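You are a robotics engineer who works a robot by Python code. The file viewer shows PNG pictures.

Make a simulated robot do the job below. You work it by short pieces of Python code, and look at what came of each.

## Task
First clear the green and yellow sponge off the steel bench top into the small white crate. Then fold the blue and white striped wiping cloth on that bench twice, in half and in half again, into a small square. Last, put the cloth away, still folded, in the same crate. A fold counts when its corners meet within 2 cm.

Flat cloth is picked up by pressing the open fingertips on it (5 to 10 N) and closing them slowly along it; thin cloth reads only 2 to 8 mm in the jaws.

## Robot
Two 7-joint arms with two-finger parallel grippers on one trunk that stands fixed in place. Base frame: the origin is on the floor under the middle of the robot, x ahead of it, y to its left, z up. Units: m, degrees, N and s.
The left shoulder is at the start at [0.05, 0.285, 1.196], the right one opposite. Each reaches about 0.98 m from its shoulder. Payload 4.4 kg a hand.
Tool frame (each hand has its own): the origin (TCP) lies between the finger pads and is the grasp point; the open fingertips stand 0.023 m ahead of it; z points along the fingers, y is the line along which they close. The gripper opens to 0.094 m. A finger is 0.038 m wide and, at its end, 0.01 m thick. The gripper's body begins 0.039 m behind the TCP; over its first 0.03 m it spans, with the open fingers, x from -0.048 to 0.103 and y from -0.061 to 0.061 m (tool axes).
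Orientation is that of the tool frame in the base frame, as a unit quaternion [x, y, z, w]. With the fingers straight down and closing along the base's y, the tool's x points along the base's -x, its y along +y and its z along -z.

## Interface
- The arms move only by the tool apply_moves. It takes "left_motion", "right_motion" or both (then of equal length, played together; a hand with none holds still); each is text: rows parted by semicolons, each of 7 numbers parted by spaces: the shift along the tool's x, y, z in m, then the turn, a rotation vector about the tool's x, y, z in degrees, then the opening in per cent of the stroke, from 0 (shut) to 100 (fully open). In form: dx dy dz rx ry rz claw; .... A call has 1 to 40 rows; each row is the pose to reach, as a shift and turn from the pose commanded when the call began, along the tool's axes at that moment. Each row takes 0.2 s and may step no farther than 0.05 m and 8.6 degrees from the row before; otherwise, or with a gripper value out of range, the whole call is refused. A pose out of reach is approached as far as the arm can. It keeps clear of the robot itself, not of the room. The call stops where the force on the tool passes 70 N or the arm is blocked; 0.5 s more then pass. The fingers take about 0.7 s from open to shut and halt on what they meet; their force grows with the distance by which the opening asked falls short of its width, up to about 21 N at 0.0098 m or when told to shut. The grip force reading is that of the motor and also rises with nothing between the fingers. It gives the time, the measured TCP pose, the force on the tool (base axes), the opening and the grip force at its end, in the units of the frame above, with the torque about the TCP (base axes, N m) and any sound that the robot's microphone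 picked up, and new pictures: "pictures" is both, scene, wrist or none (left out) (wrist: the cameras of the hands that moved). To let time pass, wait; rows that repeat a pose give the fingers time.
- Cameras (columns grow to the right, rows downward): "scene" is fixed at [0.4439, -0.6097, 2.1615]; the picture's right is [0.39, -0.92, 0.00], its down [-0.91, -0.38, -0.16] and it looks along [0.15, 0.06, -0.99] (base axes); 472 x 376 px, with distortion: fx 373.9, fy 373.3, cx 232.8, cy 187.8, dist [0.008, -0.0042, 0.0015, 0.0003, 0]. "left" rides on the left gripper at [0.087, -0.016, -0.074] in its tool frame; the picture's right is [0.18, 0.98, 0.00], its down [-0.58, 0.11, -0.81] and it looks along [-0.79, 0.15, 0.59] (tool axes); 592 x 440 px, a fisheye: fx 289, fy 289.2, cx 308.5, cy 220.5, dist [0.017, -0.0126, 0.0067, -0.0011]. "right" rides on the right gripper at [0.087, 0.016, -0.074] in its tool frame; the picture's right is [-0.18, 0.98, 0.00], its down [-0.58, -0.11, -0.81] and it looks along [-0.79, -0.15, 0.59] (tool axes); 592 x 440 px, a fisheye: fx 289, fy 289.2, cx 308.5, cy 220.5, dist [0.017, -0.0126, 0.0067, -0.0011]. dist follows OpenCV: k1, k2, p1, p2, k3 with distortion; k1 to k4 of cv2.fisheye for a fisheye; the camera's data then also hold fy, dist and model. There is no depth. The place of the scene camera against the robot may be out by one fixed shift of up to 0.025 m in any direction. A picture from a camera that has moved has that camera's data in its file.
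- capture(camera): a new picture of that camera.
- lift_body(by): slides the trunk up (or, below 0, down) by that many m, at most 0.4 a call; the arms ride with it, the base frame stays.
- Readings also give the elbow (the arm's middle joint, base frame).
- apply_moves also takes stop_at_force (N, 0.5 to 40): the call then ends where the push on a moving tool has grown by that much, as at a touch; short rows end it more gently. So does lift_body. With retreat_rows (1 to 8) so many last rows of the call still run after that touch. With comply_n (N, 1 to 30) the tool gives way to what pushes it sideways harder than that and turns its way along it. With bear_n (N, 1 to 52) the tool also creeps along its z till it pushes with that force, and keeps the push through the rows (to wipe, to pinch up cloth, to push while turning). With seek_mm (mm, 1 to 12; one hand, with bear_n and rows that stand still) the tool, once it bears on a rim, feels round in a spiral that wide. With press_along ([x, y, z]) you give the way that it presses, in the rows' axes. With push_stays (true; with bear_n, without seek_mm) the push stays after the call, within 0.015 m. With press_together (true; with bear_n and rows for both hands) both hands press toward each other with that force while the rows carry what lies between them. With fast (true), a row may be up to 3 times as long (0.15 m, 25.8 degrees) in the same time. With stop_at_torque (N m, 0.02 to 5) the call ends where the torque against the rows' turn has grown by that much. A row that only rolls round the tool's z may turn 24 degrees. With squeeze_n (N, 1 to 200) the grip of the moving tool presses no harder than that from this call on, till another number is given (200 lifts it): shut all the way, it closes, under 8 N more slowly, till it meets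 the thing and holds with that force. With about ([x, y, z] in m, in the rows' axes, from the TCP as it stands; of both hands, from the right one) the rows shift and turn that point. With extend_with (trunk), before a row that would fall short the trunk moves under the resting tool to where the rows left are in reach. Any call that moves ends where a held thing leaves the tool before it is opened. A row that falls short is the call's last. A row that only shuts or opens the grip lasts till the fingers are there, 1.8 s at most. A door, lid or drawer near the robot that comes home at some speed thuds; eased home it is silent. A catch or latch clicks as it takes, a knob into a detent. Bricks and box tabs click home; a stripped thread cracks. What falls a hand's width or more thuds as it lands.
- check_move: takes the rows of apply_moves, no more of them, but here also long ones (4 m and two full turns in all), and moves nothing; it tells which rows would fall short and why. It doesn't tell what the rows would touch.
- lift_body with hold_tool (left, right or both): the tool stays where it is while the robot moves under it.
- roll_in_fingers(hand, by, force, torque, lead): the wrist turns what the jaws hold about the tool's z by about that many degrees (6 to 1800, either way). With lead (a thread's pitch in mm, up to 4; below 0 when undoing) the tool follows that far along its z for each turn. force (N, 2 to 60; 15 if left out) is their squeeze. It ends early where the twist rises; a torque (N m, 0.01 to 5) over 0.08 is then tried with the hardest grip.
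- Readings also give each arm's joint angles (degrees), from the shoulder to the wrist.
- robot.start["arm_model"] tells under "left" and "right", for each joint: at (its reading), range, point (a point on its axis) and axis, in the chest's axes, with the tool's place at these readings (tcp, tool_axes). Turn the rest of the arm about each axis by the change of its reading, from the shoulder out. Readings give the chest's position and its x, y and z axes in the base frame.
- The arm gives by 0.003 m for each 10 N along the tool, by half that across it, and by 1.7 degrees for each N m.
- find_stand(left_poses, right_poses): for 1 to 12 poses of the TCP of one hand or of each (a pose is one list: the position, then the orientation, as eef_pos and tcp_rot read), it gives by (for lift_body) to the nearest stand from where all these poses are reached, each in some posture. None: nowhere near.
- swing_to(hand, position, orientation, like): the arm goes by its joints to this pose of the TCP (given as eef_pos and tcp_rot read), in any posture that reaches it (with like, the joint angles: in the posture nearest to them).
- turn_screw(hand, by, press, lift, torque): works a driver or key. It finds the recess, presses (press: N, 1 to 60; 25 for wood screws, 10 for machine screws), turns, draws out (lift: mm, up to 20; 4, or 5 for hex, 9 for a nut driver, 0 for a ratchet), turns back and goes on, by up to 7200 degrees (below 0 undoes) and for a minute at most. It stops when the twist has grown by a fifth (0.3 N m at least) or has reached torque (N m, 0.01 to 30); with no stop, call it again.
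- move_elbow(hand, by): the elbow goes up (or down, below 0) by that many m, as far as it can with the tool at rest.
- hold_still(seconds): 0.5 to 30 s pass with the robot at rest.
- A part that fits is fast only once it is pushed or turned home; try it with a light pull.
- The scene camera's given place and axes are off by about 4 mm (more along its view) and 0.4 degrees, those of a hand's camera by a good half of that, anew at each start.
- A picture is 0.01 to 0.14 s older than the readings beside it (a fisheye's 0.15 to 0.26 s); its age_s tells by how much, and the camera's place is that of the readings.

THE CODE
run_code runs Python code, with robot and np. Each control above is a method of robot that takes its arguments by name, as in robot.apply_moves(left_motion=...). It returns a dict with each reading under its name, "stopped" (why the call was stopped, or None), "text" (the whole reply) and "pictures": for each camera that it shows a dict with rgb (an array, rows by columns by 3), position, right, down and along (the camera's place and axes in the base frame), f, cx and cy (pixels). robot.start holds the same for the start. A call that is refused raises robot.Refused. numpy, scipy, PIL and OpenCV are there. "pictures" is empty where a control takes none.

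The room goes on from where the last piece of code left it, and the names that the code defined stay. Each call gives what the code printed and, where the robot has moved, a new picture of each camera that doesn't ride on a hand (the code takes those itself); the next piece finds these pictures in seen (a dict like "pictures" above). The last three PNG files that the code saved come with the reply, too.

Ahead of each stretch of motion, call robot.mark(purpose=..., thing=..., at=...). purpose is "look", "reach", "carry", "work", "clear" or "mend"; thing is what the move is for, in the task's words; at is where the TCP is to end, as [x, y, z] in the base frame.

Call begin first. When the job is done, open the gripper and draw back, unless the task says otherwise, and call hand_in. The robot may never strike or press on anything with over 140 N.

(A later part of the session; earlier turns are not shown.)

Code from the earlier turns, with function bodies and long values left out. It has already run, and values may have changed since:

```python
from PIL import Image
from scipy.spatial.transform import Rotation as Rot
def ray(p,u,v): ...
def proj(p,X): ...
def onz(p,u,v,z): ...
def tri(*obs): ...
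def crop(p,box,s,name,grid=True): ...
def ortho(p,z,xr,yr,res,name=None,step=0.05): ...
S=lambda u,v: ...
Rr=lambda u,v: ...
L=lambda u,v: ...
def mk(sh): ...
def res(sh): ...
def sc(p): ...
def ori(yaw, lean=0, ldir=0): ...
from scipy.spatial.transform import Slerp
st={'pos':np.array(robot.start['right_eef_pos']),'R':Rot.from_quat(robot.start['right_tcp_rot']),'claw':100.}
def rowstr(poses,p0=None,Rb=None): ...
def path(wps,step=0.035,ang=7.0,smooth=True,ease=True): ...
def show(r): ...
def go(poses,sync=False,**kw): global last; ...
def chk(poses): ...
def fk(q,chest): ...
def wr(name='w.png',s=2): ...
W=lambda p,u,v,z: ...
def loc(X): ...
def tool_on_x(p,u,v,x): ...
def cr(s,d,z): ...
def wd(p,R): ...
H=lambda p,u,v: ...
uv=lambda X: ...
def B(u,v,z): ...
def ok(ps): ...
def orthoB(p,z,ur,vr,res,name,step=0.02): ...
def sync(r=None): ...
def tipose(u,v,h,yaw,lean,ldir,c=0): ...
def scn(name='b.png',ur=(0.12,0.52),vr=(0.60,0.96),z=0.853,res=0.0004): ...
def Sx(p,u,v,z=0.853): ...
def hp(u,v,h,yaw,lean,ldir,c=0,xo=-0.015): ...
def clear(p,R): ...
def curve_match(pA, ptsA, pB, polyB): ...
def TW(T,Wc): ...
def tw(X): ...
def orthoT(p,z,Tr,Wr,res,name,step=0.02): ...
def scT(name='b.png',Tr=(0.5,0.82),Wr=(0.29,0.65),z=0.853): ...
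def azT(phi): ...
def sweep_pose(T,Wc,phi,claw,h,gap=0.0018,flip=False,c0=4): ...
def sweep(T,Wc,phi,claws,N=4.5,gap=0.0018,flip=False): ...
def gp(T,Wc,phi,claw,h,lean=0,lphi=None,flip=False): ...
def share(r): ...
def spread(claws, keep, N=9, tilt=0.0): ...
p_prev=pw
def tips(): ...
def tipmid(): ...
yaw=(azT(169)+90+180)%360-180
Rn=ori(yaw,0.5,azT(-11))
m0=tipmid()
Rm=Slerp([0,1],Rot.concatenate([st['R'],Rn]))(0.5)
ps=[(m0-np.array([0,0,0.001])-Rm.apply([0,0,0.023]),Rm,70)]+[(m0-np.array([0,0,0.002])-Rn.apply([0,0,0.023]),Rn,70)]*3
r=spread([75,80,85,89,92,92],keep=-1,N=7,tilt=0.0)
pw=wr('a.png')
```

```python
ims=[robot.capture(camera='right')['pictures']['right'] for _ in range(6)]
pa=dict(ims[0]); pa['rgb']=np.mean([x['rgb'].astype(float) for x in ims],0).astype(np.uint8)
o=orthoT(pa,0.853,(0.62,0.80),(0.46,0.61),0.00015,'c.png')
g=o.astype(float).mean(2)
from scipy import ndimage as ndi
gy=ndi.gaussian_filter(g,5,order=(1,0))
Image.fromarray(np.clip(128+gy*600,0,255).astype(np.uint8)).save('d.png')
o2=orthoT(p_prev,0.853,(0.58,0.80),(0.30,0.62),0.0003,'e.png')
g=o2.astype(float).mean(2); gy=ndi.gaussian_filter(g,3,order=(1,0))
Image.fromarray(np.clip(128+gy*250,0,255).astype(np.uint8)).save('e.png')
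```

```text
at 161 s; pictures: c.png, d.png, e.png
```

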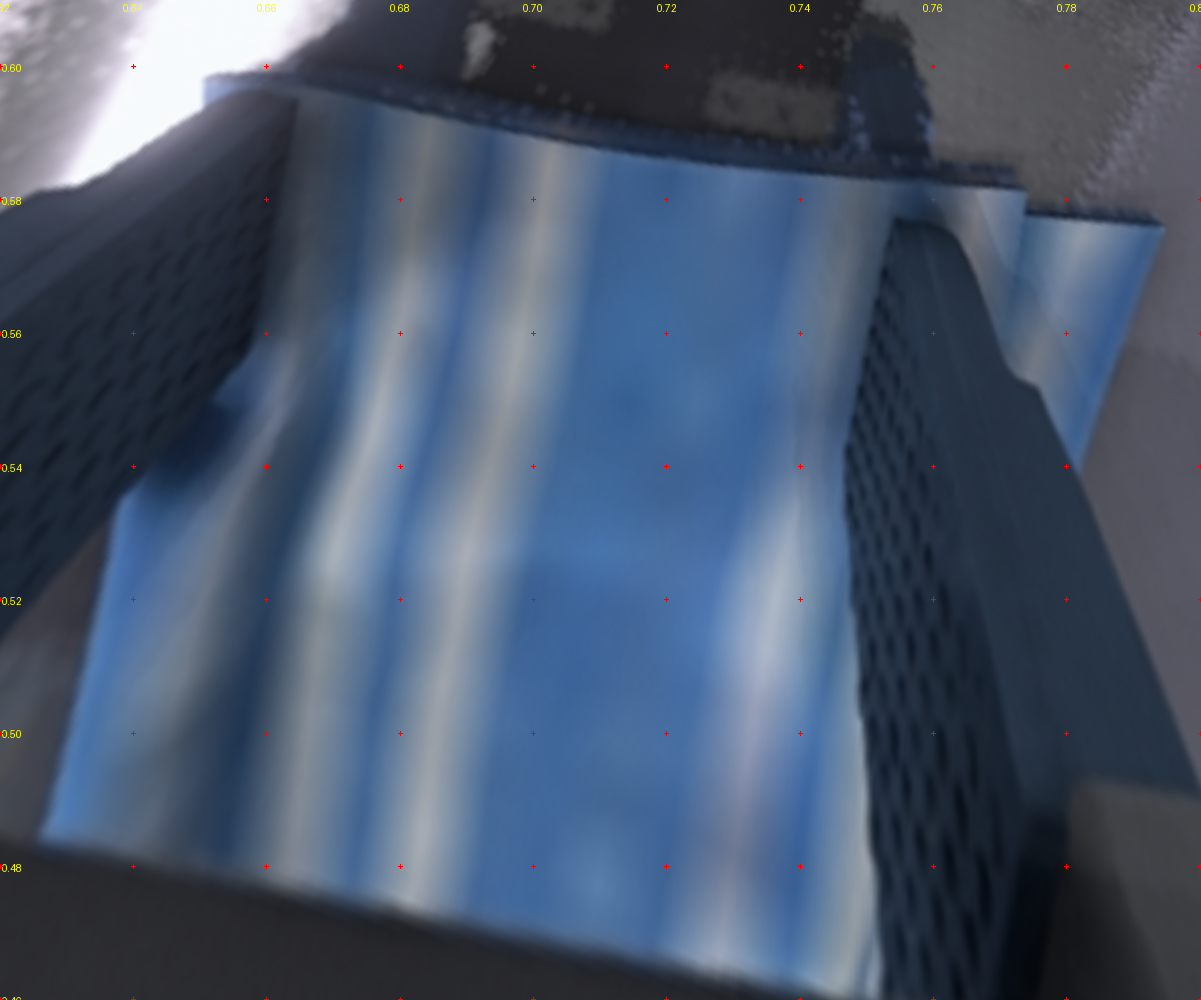

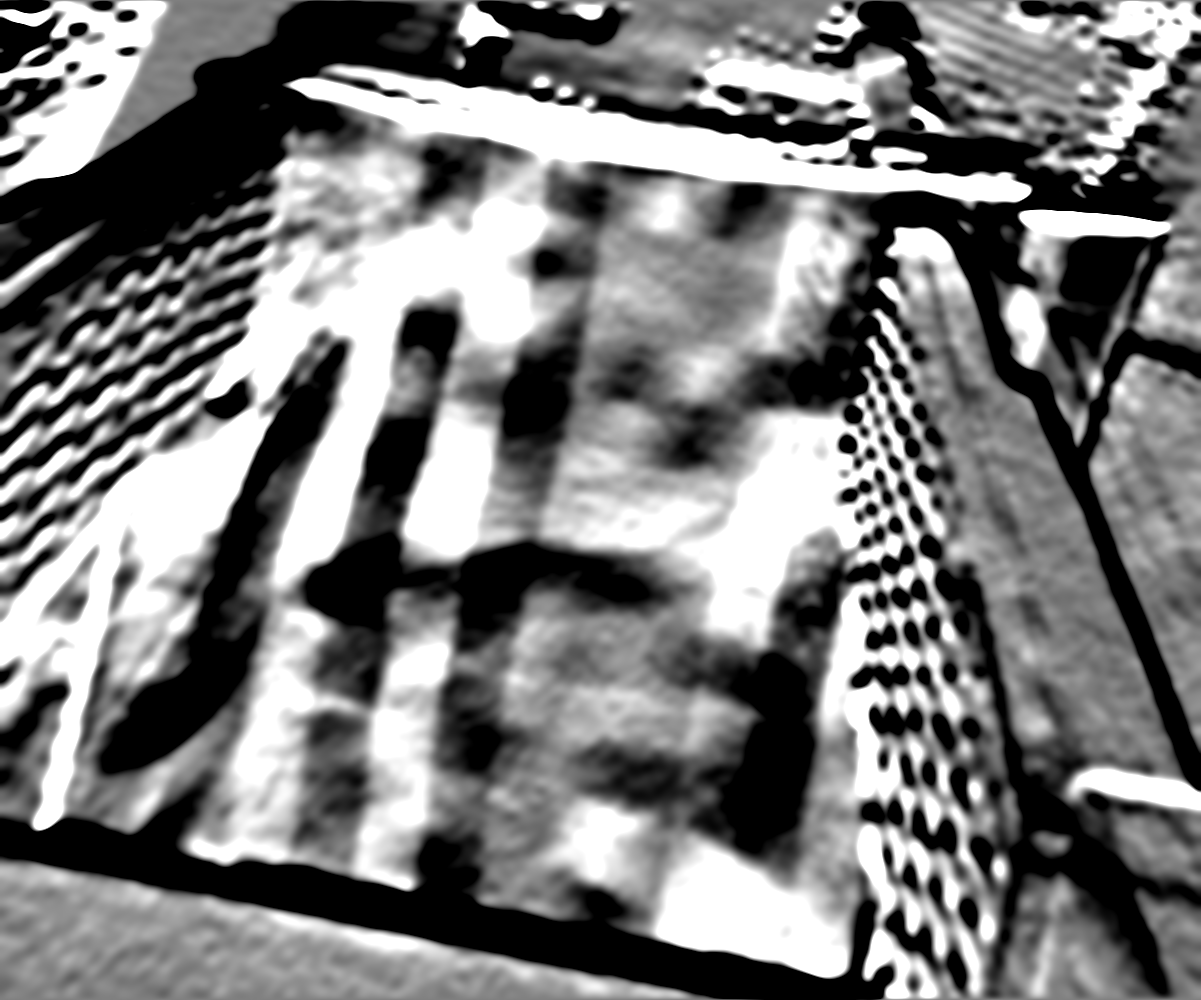

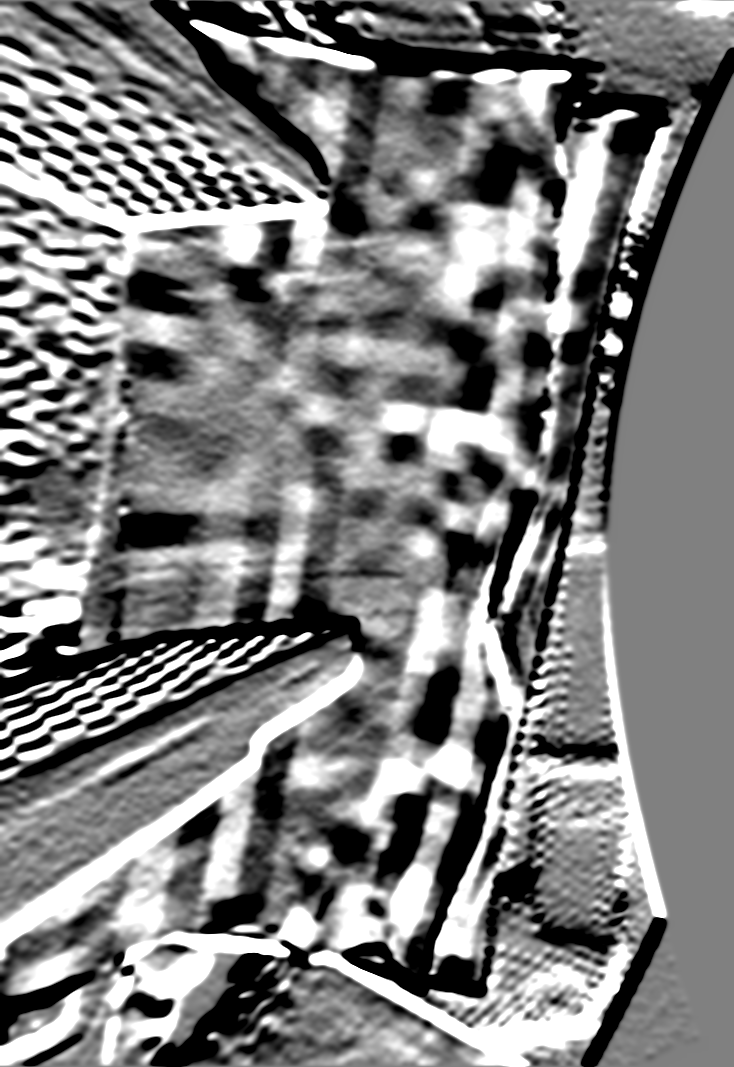

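```python
def pinpose(T,Wc,phi,claw,h,gap,flip=False):
    """pin finger tip centre at (T,W,h); other finger lies toward phi, raised by gap"""
    az=azT(phi); yaw=(az+90 if not flip else az-90); yaw=(yaw+180)%360-180
    op=0.094*claw/100
    al=np.degrees(np.arcsin(gap/(op+0.009)))+0.35*claw/100
    R=ori(yaw,al,az); d=np.array([np.cos(np.radians(az)),np.sin(np.radians(az)),0])
    ys=np.sign(R.apply([0,1,0])@d)
    return (B(*TW(T,Wc),0.851+h)-R.apply([0,-ys*(op/2+0.0045),0.023]),R,claw)
def pinrows(T,Wc,phi,seq,N=4.5,flip=False,cur=None):
    ref=pinpose(T,Wc,phi,cur[0],0,cur[1],flip); dz=st['pos'][2]-ref[0][2]
    rows=[]
    for c,g in seq:
        p,R,_=pinpose(T,Wc,phi,c,0,g,flip); rows.append((p+np.array([0,0,dz]),R,c))
    r=go(rows,bear_n=N,sync=True); share(r); tips(); return r
E=(0.735,0.563); PH=168
t=pinpose(*E,PH,100,0.004,0.0005)
robot.mark(purpose='mend',thing='cloth: roll the first fold over so the far corners meet',at=list(t[0]))
p0=st['pos'].copy()
ps=[(p0+np.array([0,0,0.010]),st['R'],92),(p0*0.7+t[0]*0.3+np.array([0,0,0.02]),st['R'],95),(p0*0.2+t[0]*0.8+np.array([0,0,0.019]),t[1],100),(t[0]+np.array([0,0,0.012]),t[1],100),(t[0]+np.array([0,0,0.004]),t[1],100),t]
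if ok(ps):
    r=go(ps)
    r=go([(st['pos'],st['R'],100)]*3,bear_n=4.5,sync=True); share(r); tips()
pw=wr('a.png'); orthoT(pw,0.853,(0.58,0.82),(0.40,0.65),0.0003,'c.png')
```

```text
t 162.4 stopped None pos [0.3669, -0.8158, 0.8769] F [0.2, 0.2, 1.0] M [-0.05, 0.0, 0.02] w 0.0939 g 0.0
 q [63.1, 102.8, -69.7, 87.7, 96.4, -84.4, -166.5] elbow [-0.0152, -0.6989, 1.0759] chest [0.0006, 0.0, 1.0369]
t 163.2 stopped None pos [0.3662, -0.8142, 0.8756] F [0.2, -0.2, 3.8] M [-0.2, 0.02, 0.01] w 0.0939 g 0.0
 q [63.0, 102.8, -69.7, 87.8, 96.2, -84.2, -166.3] elbow [-0.0152, -0.6989, 1.0759] chest [0.0005, 0.0003, 1.0369]
 synced; err 0.0032

F tool [ 0.26  0.08 -3.8 ] centre of load x,y 0.0184 0.0485 half span 0.0514 y axis phi -12
  tip -1 [0.6349 0.5835 0.8527]
  tip 1 [0.7355 0.5617 0.8525]
at 163 s; pictures: scene, a.png, c.png
```

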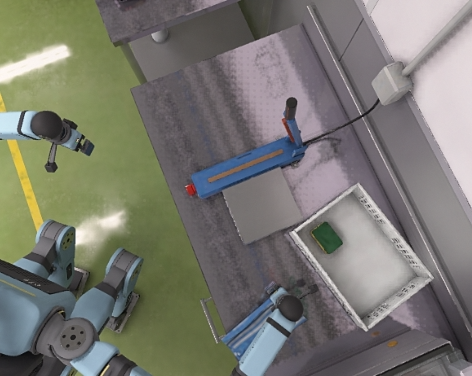

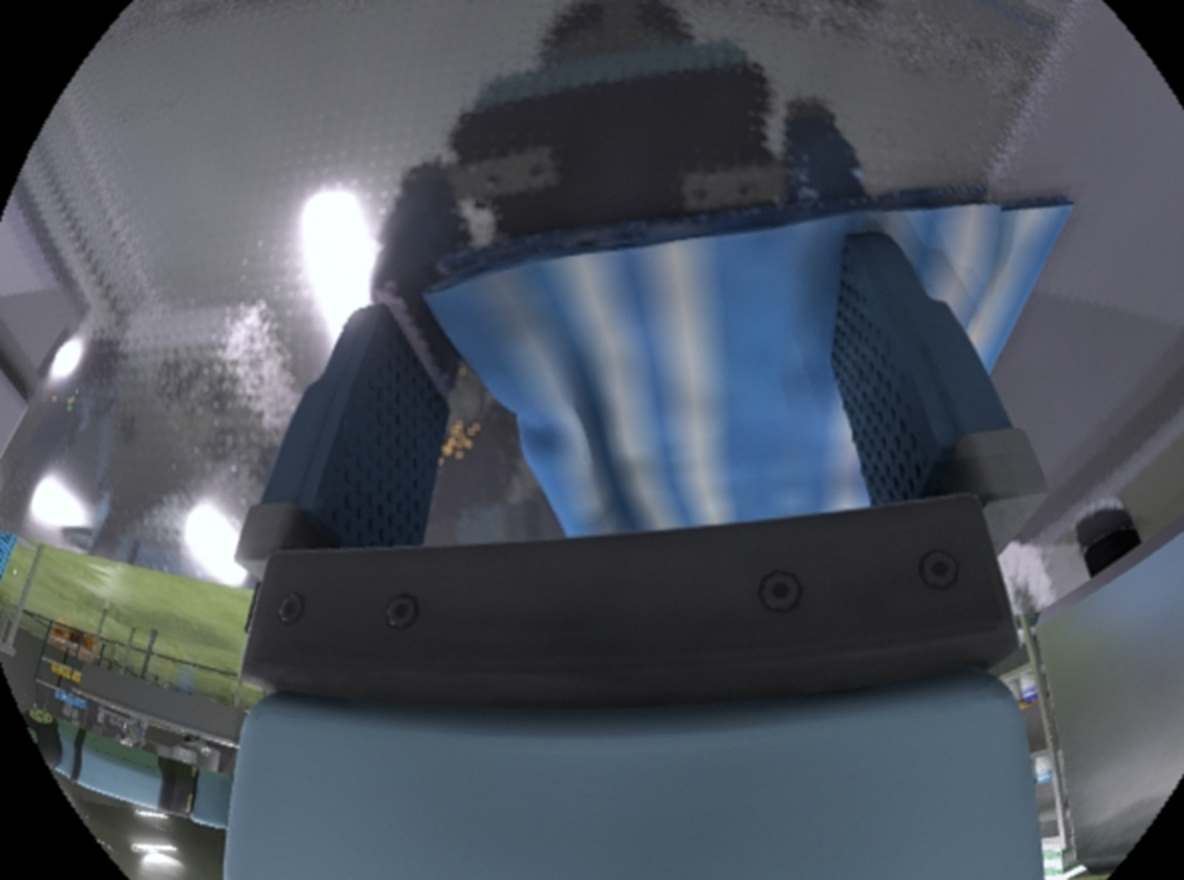

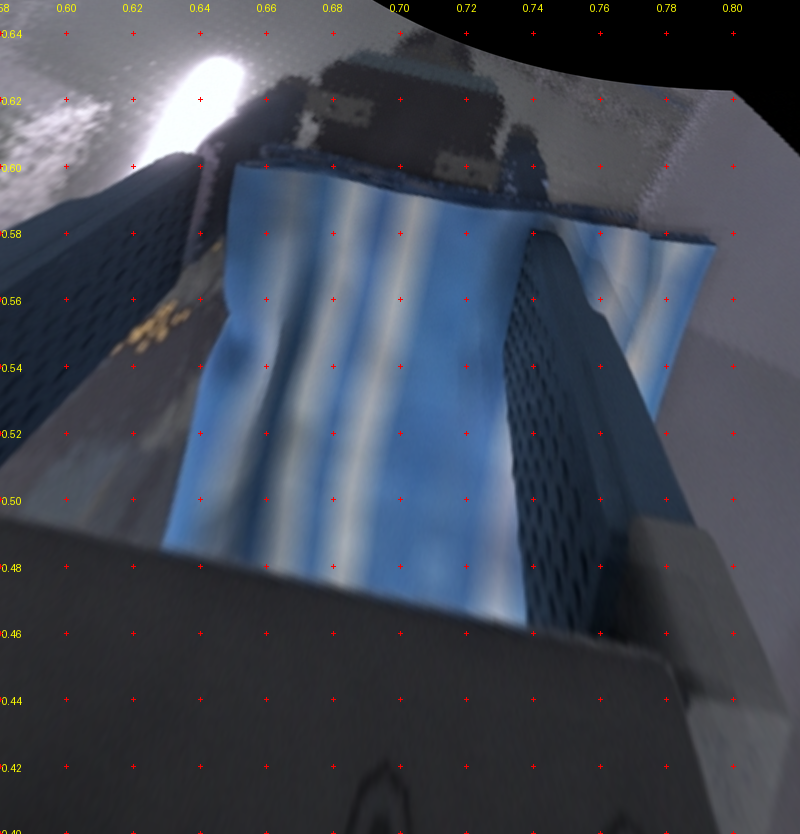

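```python
for q in [(1001,204),(1074,204),(993,368)]: print(np.array(tw(W(pw,*q,0.8515))))
E=(0.7885,0.562); PH=162
t=pinpose(*E,PH,19,0.007,0.0013)
robot.mark(purpose='mend',thing='cloth: draw the upper far corner onto the lower one',at=list(pinpose(*E,PH,19,0.0,0.0013)[0]))
p0=st['pos'].copy()
ps=path([(p0+np.array([0,0,0.018]),st['R'],92),(t[0]*0.6+p0*0.4+np.array([0,0,0.024]),t[1],55),(t[0]+np.array([0,0,0.012]),t[1],22),t],step=0.016)
if ok(ps): r=go(ps); tips()
pw=wr('a.png'); orthoT(pw,0.852,(0.70,0.82),(0.50,0.61),0.00015,'c.png',step=0.01)
```

```text
[0.7761 0.5793 0.8515]
[0.7964 0.5754 0.8515]
[0.7784 0.524  0.8515]
right hand would fall short: row 7, 8, 9 (row 7: joint 7 at its end (1 is at the shoulder); short by 0.006 m and 0.0 degrees; another posture of the arm reaches the last pose; with extend_with the robot looks for a place from which the rows are in reach)
at 163 s; pictures: scene, a.png, c.png
```

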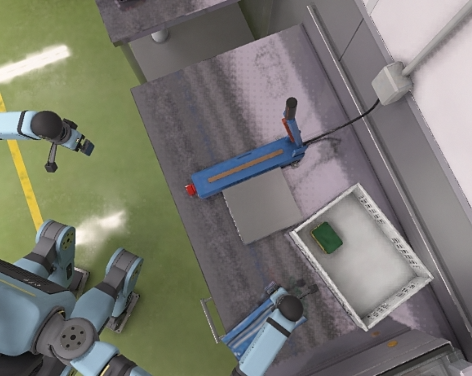

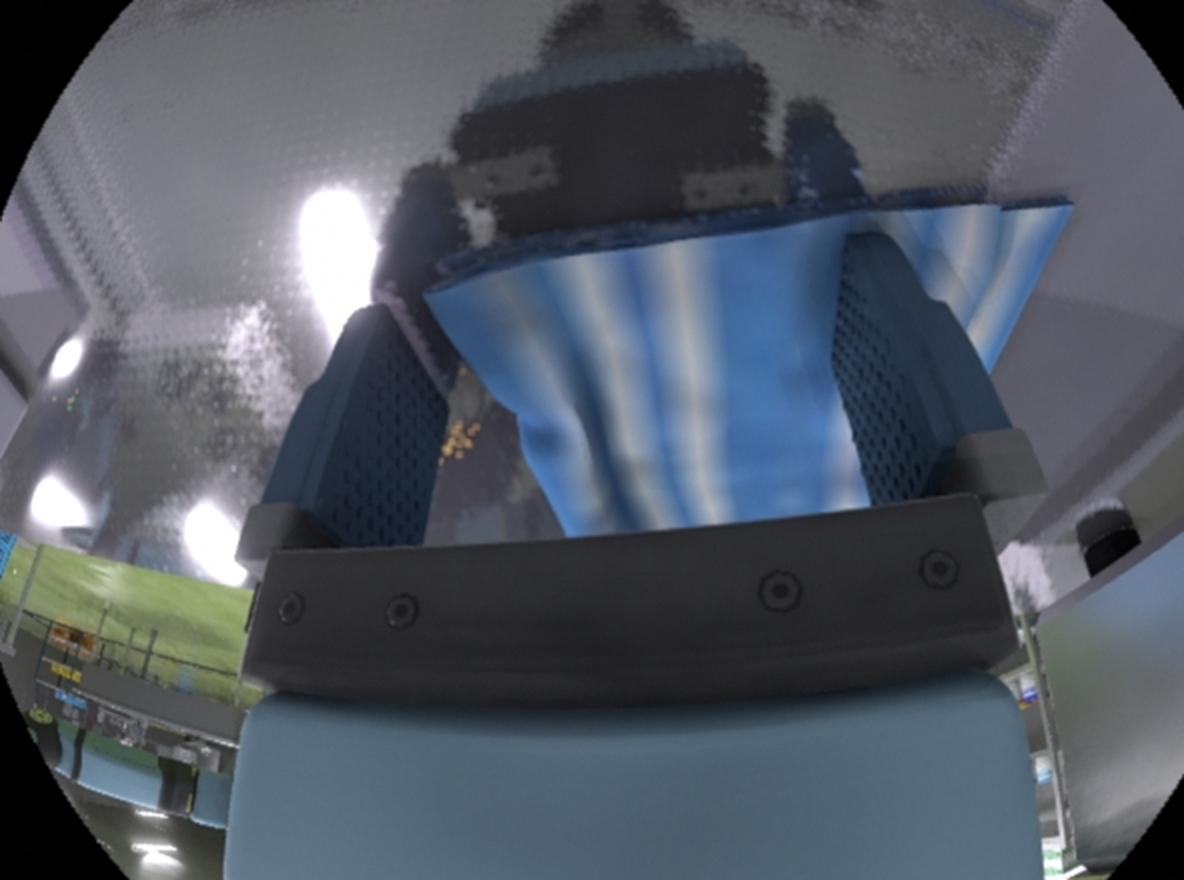

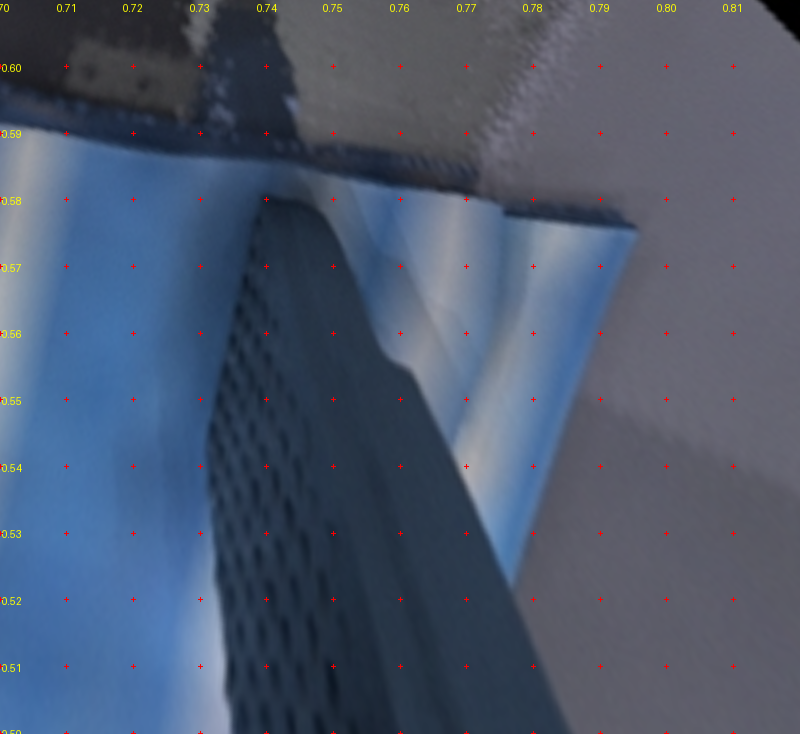

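```python
for PH in (160,158,156,154):
    E=(0.7925,0.568)
    t=pinpose(*E,PH,21,0.007,0.0013)
    ps=path([(p0+np.array([0,0,0.018]),st['R'],92),(t[0]*0.6+p0*0.4+np.array([0,0,0.024]),t[1],55),(t[0]+np.array([0,0,0.012]),t[1],22),t],step=0.016)
    ps2=ps+[pinpose(*E,PH,21,0.0,0.0013),pinpose(*E,PH,3,0.0,0.0006)]
    print(PH,chk(ps2)[:150])
```

```text
160 right hand would fall short: row 11 (row 11: joint 7 at its end (1 is at the shoulder); short by 0.01 m and 1.0 degrees; another posture of the arm re
158 every row is in reach
156 every row is in reach
154 every row is in reach
at 163 s; pictures: scene
```

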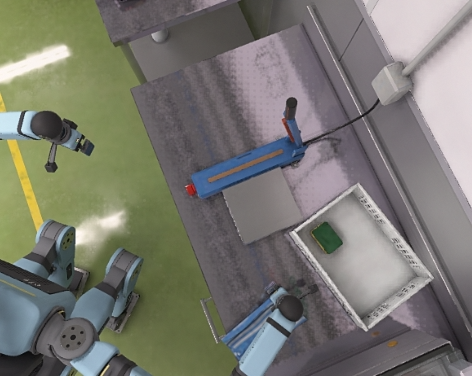

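```python
PH=157; E=(0.7920,0.567)
t=pinpose(*E,PH,21,0.007,0.0013)
ps=path([(p0+np.array([0,0,0.018]),st['R'],92),(t[0]*0.6+p0*0.4+np.array([0,0,0.024]),t[1],55),(t[0]+np.array([0,0,0.012]),t[1],22),t],step=0.016)
if ok(ps): r=go(ps); tips()
pw=wr('a.png'); orthoT(pw,0.852,(0.70,0.82),(0.50,0.61),0.00015,'c.png',step=0.01)
```

```text
t 165.4 stopped None pos [0.3416, -0.9078, 0.8789] F [-0.6, -0.1, 0.2] M [-0.01, 0.0, 0.03] w 0.0199 g 0.1
 q [62.1, 100.9, -69.3, 70.7, 100.2, -85.2, -170.8] elbow [0.0014, -0.7009, 1.0746] chest [0.0006, -0.0003, 1.0369]
  tip -1 [0.7676 0.5803 0.8567]
  tip 1 [0.7941 0.5688 0.8552]
at 165 s; pictures: scene, a.png, c.png
```

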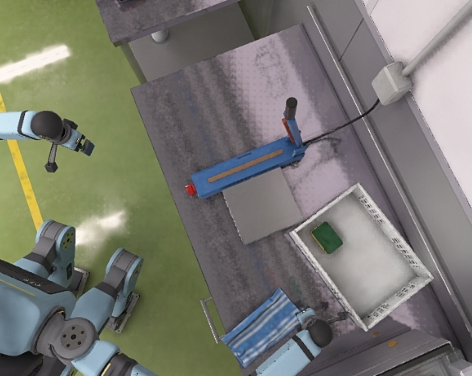

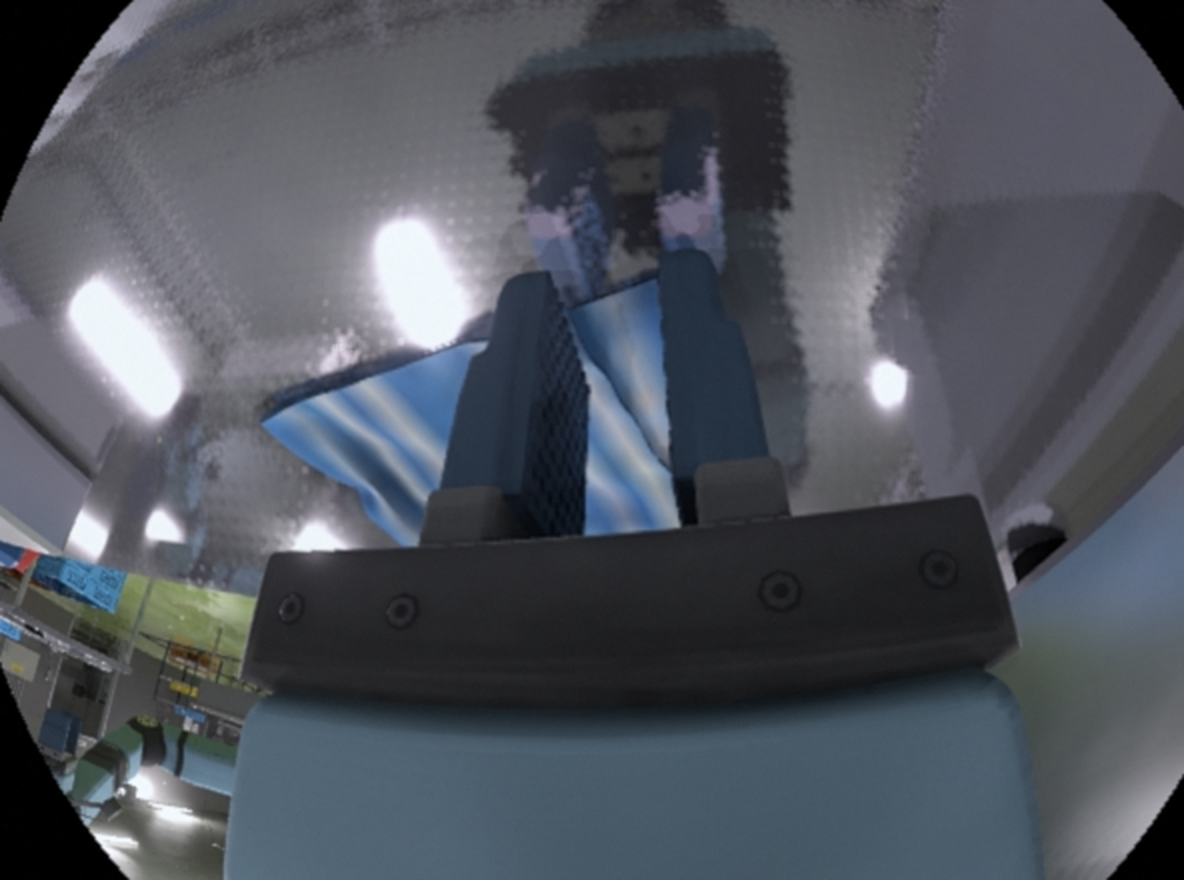

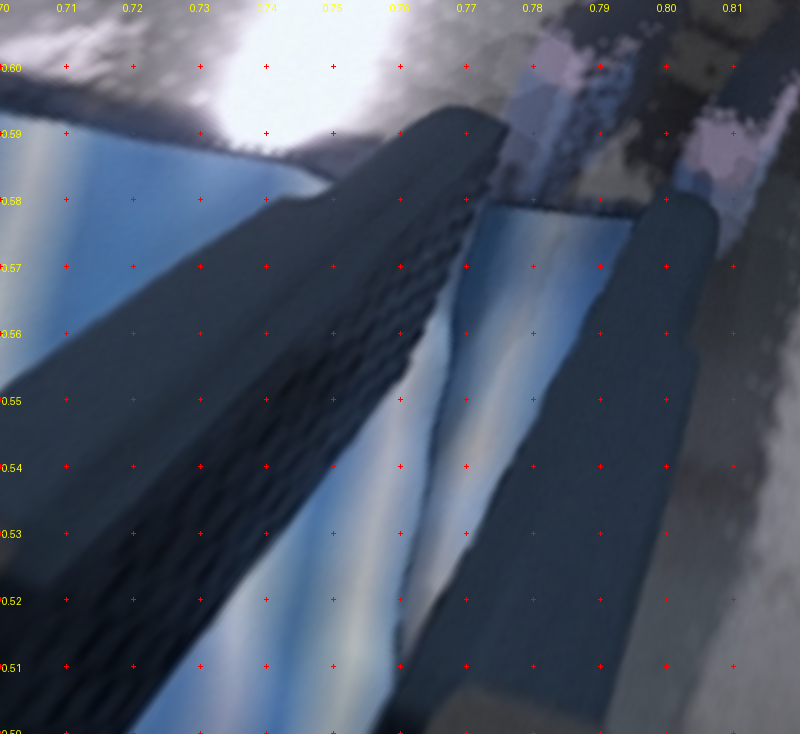

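```python
E=(0.7882,0.5600)
t=pinpose(*E,PH,21,0.003,0.0013)
if ok([t]):
    r=go([t])
    r=go([(st['pos'],st['R'],21)]*3,bear_n=3,sync=True); share(r); tips()
pw=wr('a.png'); orthoT(pw,0.852,(0.70,0.82),(0.50,0.61),0.00015,'c.png',step=0.01); ps_=scT('b.png')
```

```text
t 166.0 stopped None pos [0.336, -0.9007, 0.8751] F [-0.4, -0.2, 0.8] M [0.02, 0.01, -0.02] w 0.0198 g 0.0
 q [61.8, 102.2, -70.3, 72.9, 100.9, -83.8, -170.1] elbow [-0.0113, -0.6977, 1.0745] chest [0.0007, -0.0001, 1.0369]
t 166.8 stopped None pos [0.3359, -0.9006, 0.8747] F [0.4, -1.4, 3.2] M [-0.02, 0.01, -0.02] w 0.0198 g 0.0
 q [61.8, 102.1, -70.4, 72.8, 101.0, -83.8, -170.1] elbow [-0.0097, -0.7025, 1.0753] chest [0.0005, 0.0002, 1.037]
 synced; err 0.0032

F tool [ 1.18  0.67 -3.25] centre of load x,y -0.0065 0.002 half span 0.0144 y axis phi -23
  tip -1 [0.7622 0.5728 0.8525]
  tip 1 [0.7887 0.5614 0.851 ]
at 167 s; pictures: scene, a.png, c.png, b.png
```

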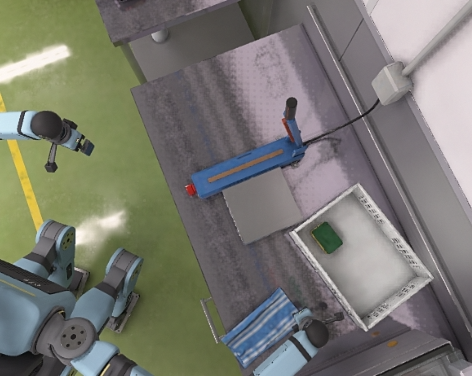

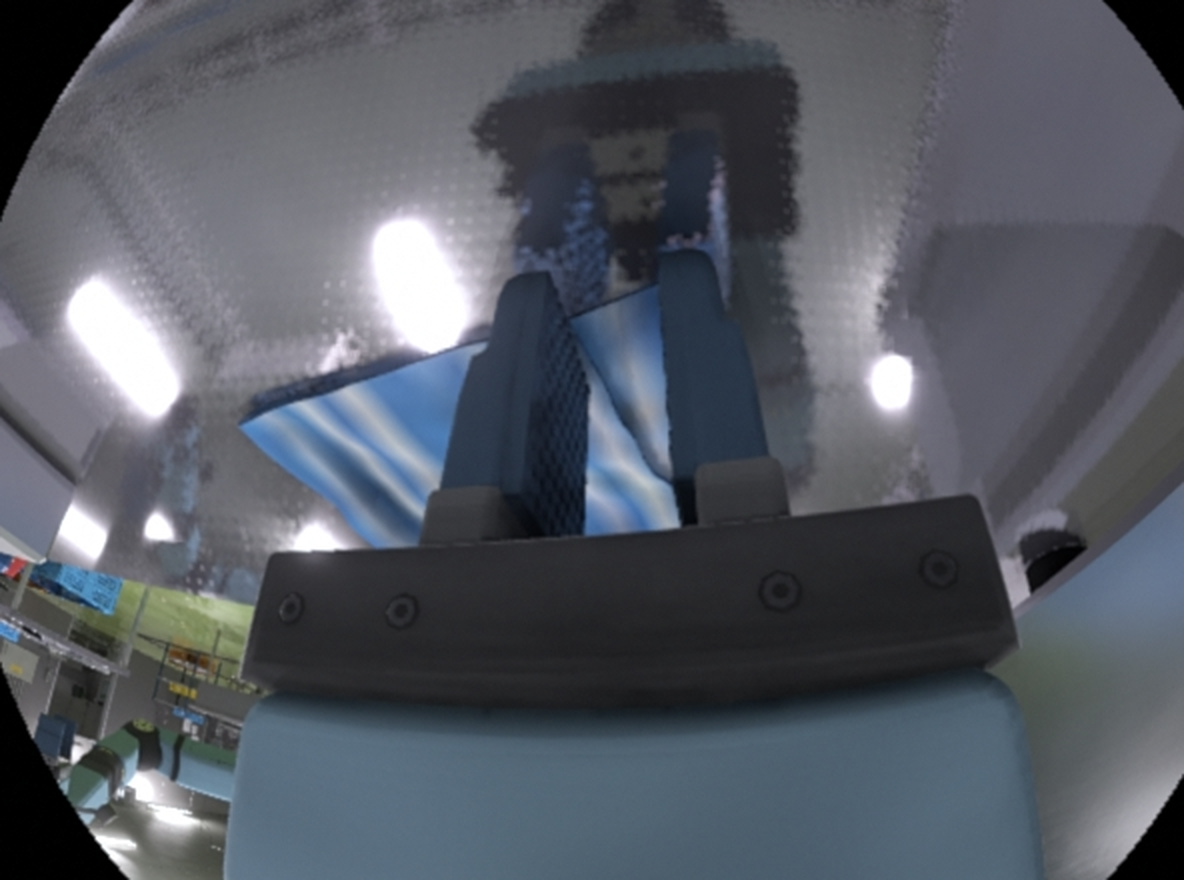

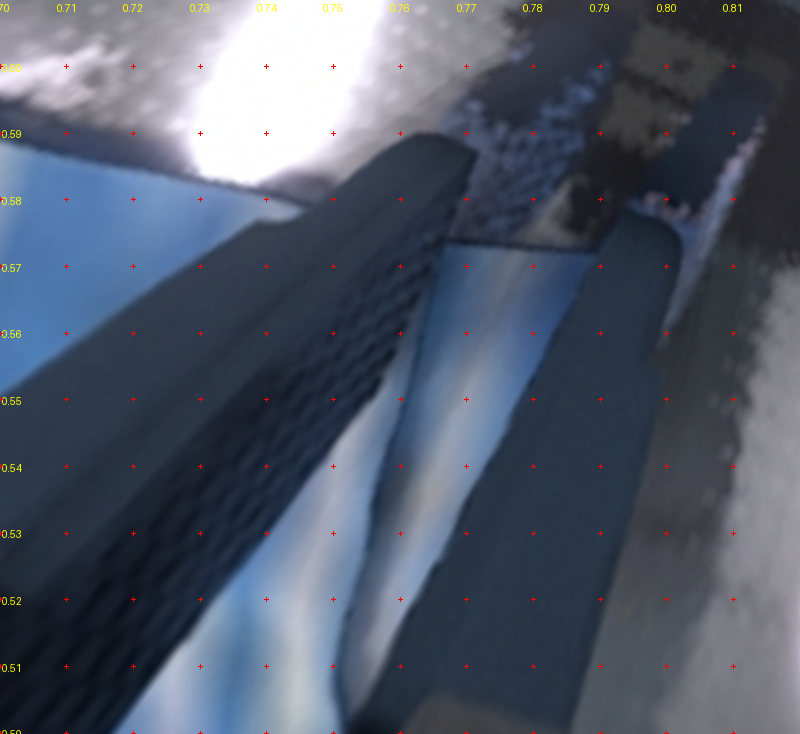

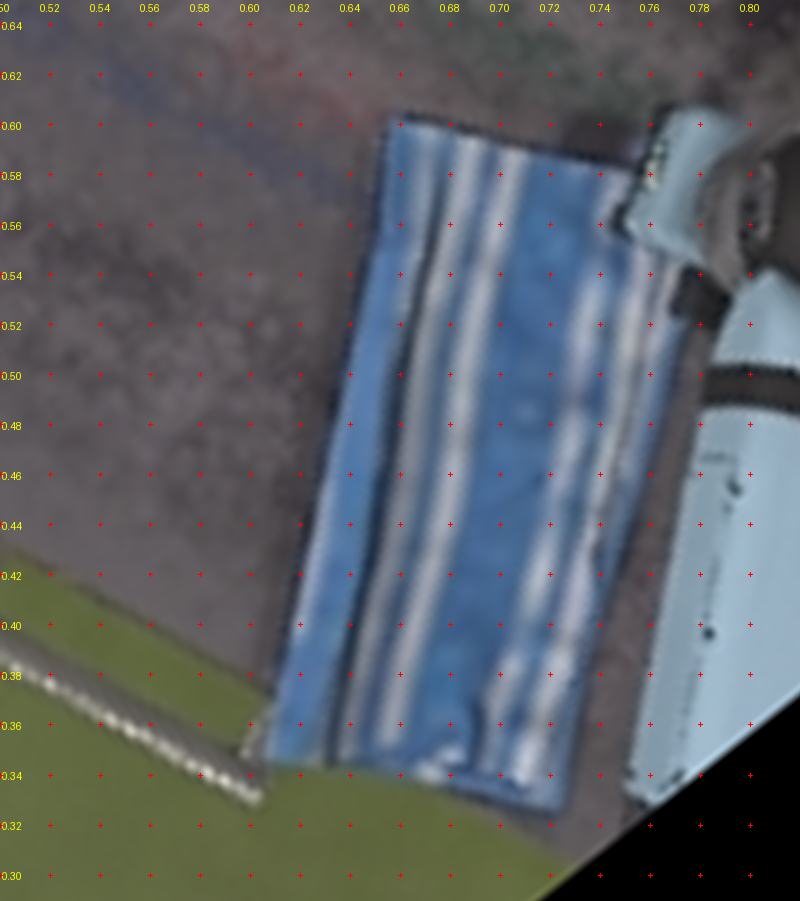

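```python
p0=st['pos'].copy(); Ra=st['R']; yv=Ra.apply([0,1,0]); yv[2]=0
p1=p0-yv*0.047*0.05; up=np.array([0,0,1.0])
ps=[(p0+up*0.005,Ra,21),(p1+up*0.005,Ra,16),(p1+up*0.005,Ra,16),(p1+up*0.0015,Ra,16)]
r=go(ps)
r=go([(st['pos'],st['R'],16)]*3,bear_n=3,sync=True); share(r); tips()
pw=wr('a.png'); orthoT(pw,0.852,(0.70,0.82),(0.50,0.61),0.00015,'c.png',step=0.01)
```

```text
t 167.9 stopped None pos [0.3359, -0.8994, 0.8764] F [-0.3, -0.1, 0.2] M [0.01, 0.03, 0.02] w 0.015 g 0.1
 q [61.7, 102.1, -70.1, 73.2, 100.8, -83.9, -169.7] elbow [-0.0097, -0.7025, 1.0753] chest [0.0006, -0.0002, 1.0369]
t 168.7 stopped None pos [0.3382, -0.9004, 0.8751] F [0.3, -1.1, 4.4] M [-0.01, 0.03, 0.03] w 0.015 g 0.1
 q [61.7, 102.1, -70.2, 73.2, 100.9, -83.7, -169.7] elbow [-0.0097, -0.7025, 1.0753] chest [0.0005, 0.0002, 1.037]
 synced; err 0.0021

F tool [ 0.91  0.44 -4.43] centre of load x,y -0.0089 0.0038 half span 0.012 y axis phi -23
  tip -1 [0.7636 0.574  0.8528]
  tip 1 [0.7857 0.5646 0.8515]
at 169 s; pictures: scene, a.png, c.png
```

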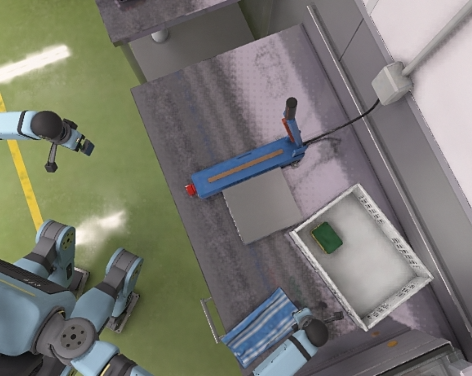

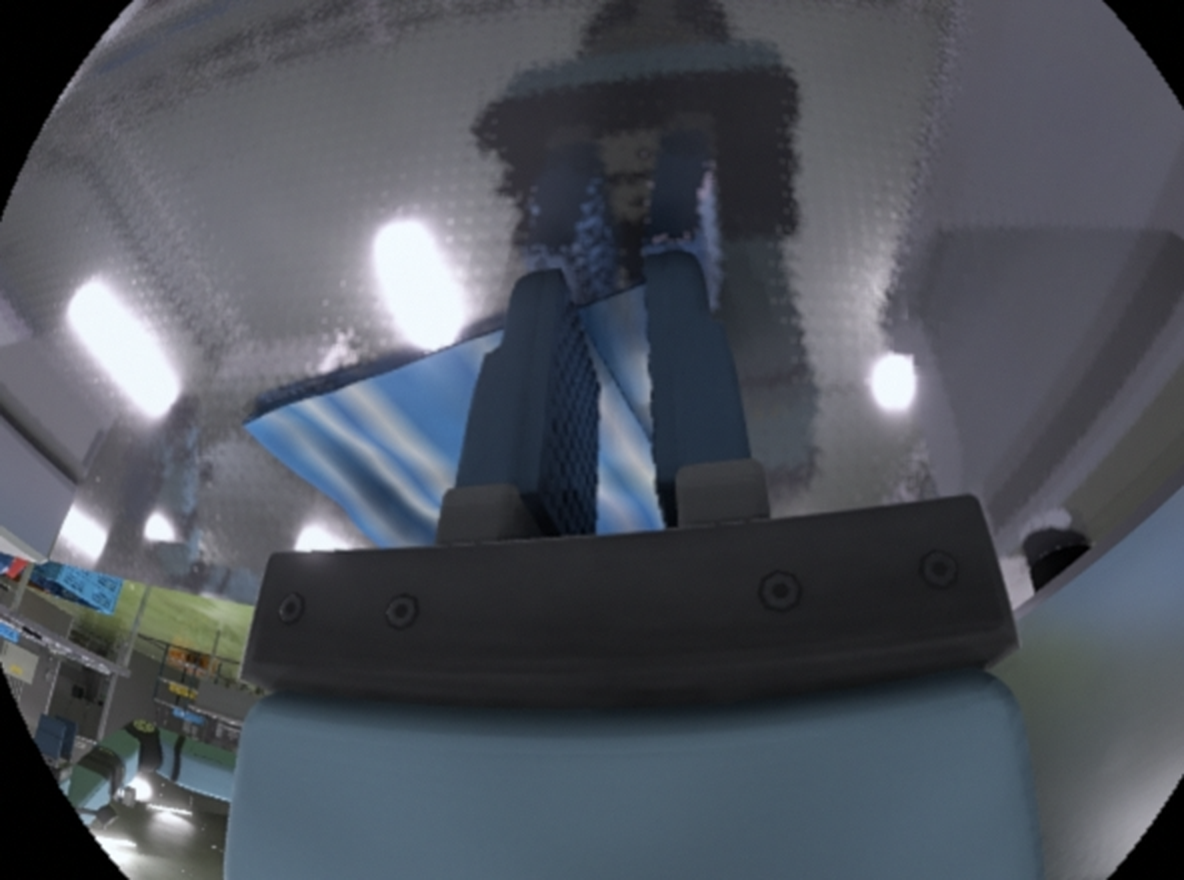

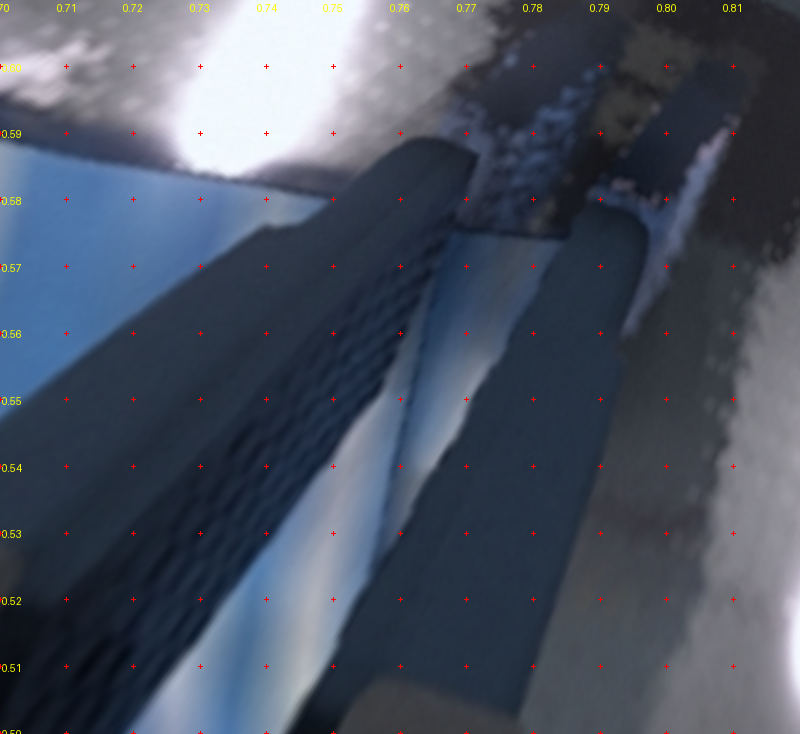

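```python
r=spread([12,8,4.5,4.5],keep=+1,N=3.5); tips()
pw=wr('a.png'); orthoT(pw,0.852,(0.62,0.82),(0.48,0.62),0.0002,'c.png',step=0.01)
```

```text
t 169.9 stopped None pos [0.3336, -0.9041, 0.8766] F [1.4, -0.6, 4.0] M [0.03, 0.01, -0.02] w 0.0035 g 0.0
 q [61.6, 102.4, -70.4, 72.7, 101.2, -83.5, -170.4] elbow [-0.01, -0.6976, 1.0791] chest [0.0005, 0.0003, 1.0369]
 synced; err 0.002

F tool [ 1.46 -0.64 -3.97] centre of load x,y -0.0149 -0.0006 half span 0.0062 y axis phi -23
  tip -1 [0.7737 0.5685 0.854 ]
  tip 1 [0.7852 0.5635 0.8533]
at 170 s; pictures: scene, a.png, c.png
```

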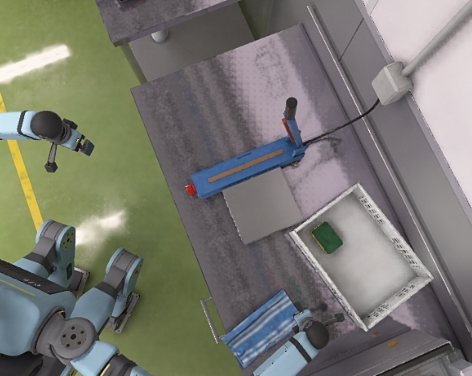

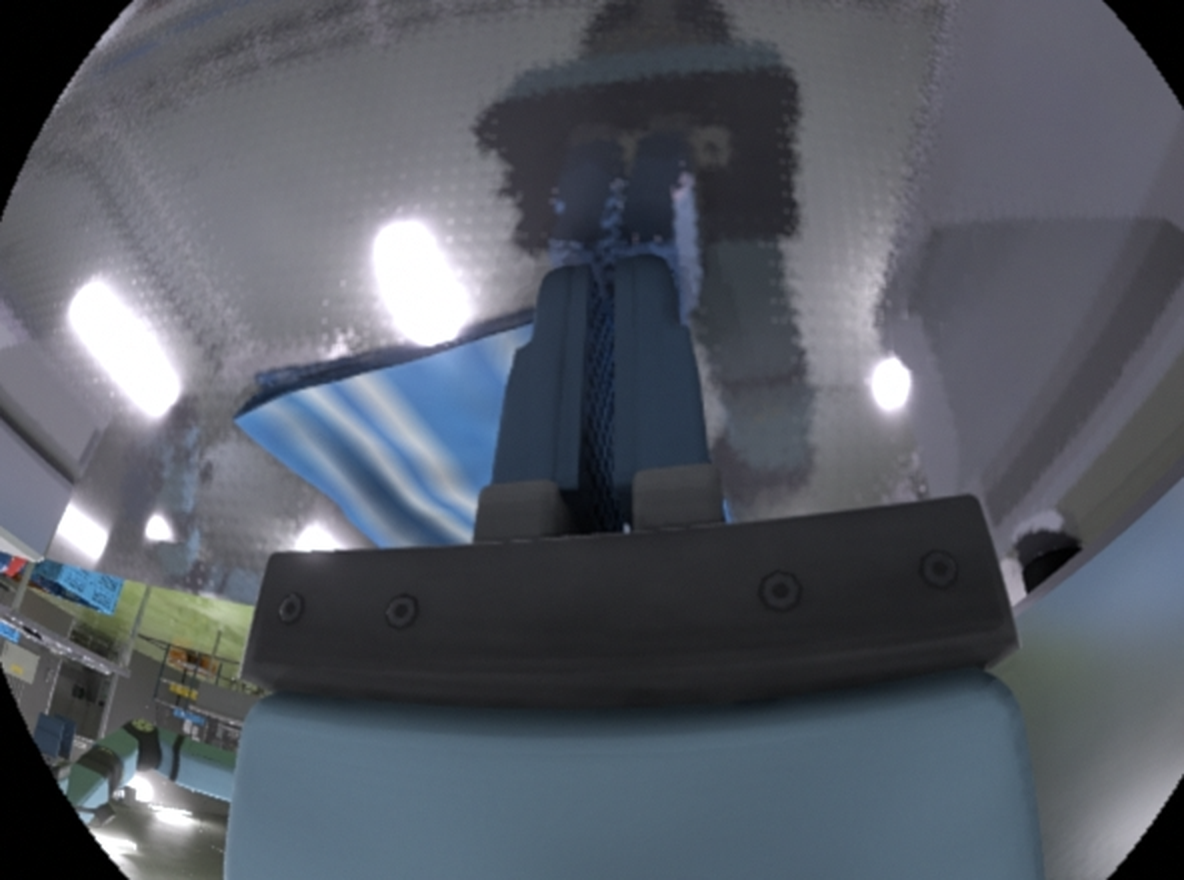

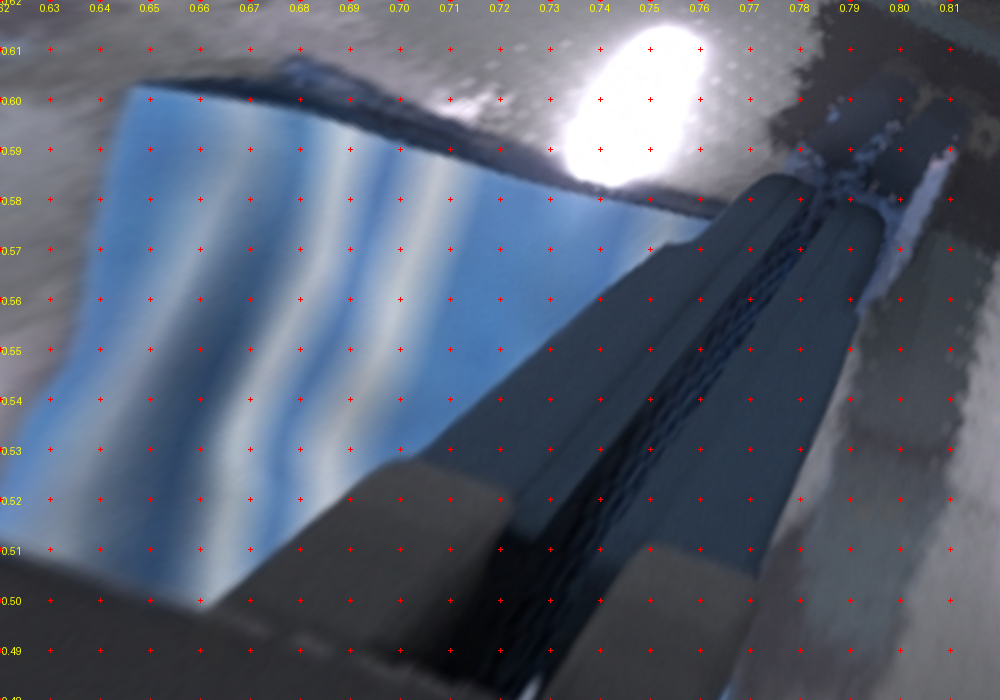

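```python
p0=st['pos'].copy(); Ra=st['R']; yv=Ra.apply([0,1,0]); yv[2]=0
robot.mark(purpose='clear',thing='cloth: far corners',at=list(p0+up*0.035-yv*0.01))
ps=[(p0+up*0.005,Ra,4.5),(p0+up*0.014,Ra,8),(p0+up*0.026-yv*0.004,Ra,28),(p0+up*0.035-yv*0.01,Ra,50)]
if ok(ps): r=go(ps)
pw=wr('a.png'); orthoT(pw,0.852,(0.62,0.82),(0.48,0.62),0.0002,'c.png',step=0.01); ps_=scT('b.png')
```

```text
t 171.1 stopped None pos [0.3406, -0.8951, 0.9083] F [0.1, 0.0, -0.4] M [0.0, -0.04, -0.04] w 0.0476 g 0.0
 q [62.3, 102.2, -65.8, 73.5, 99.0, -88.5, -169.0] elbow [-0.0084, -0.7, 1.0778] chest [0.0007, 0.0, 1.0369]
at 171 s; pictures: scene, a.png, c.png, b.png
```

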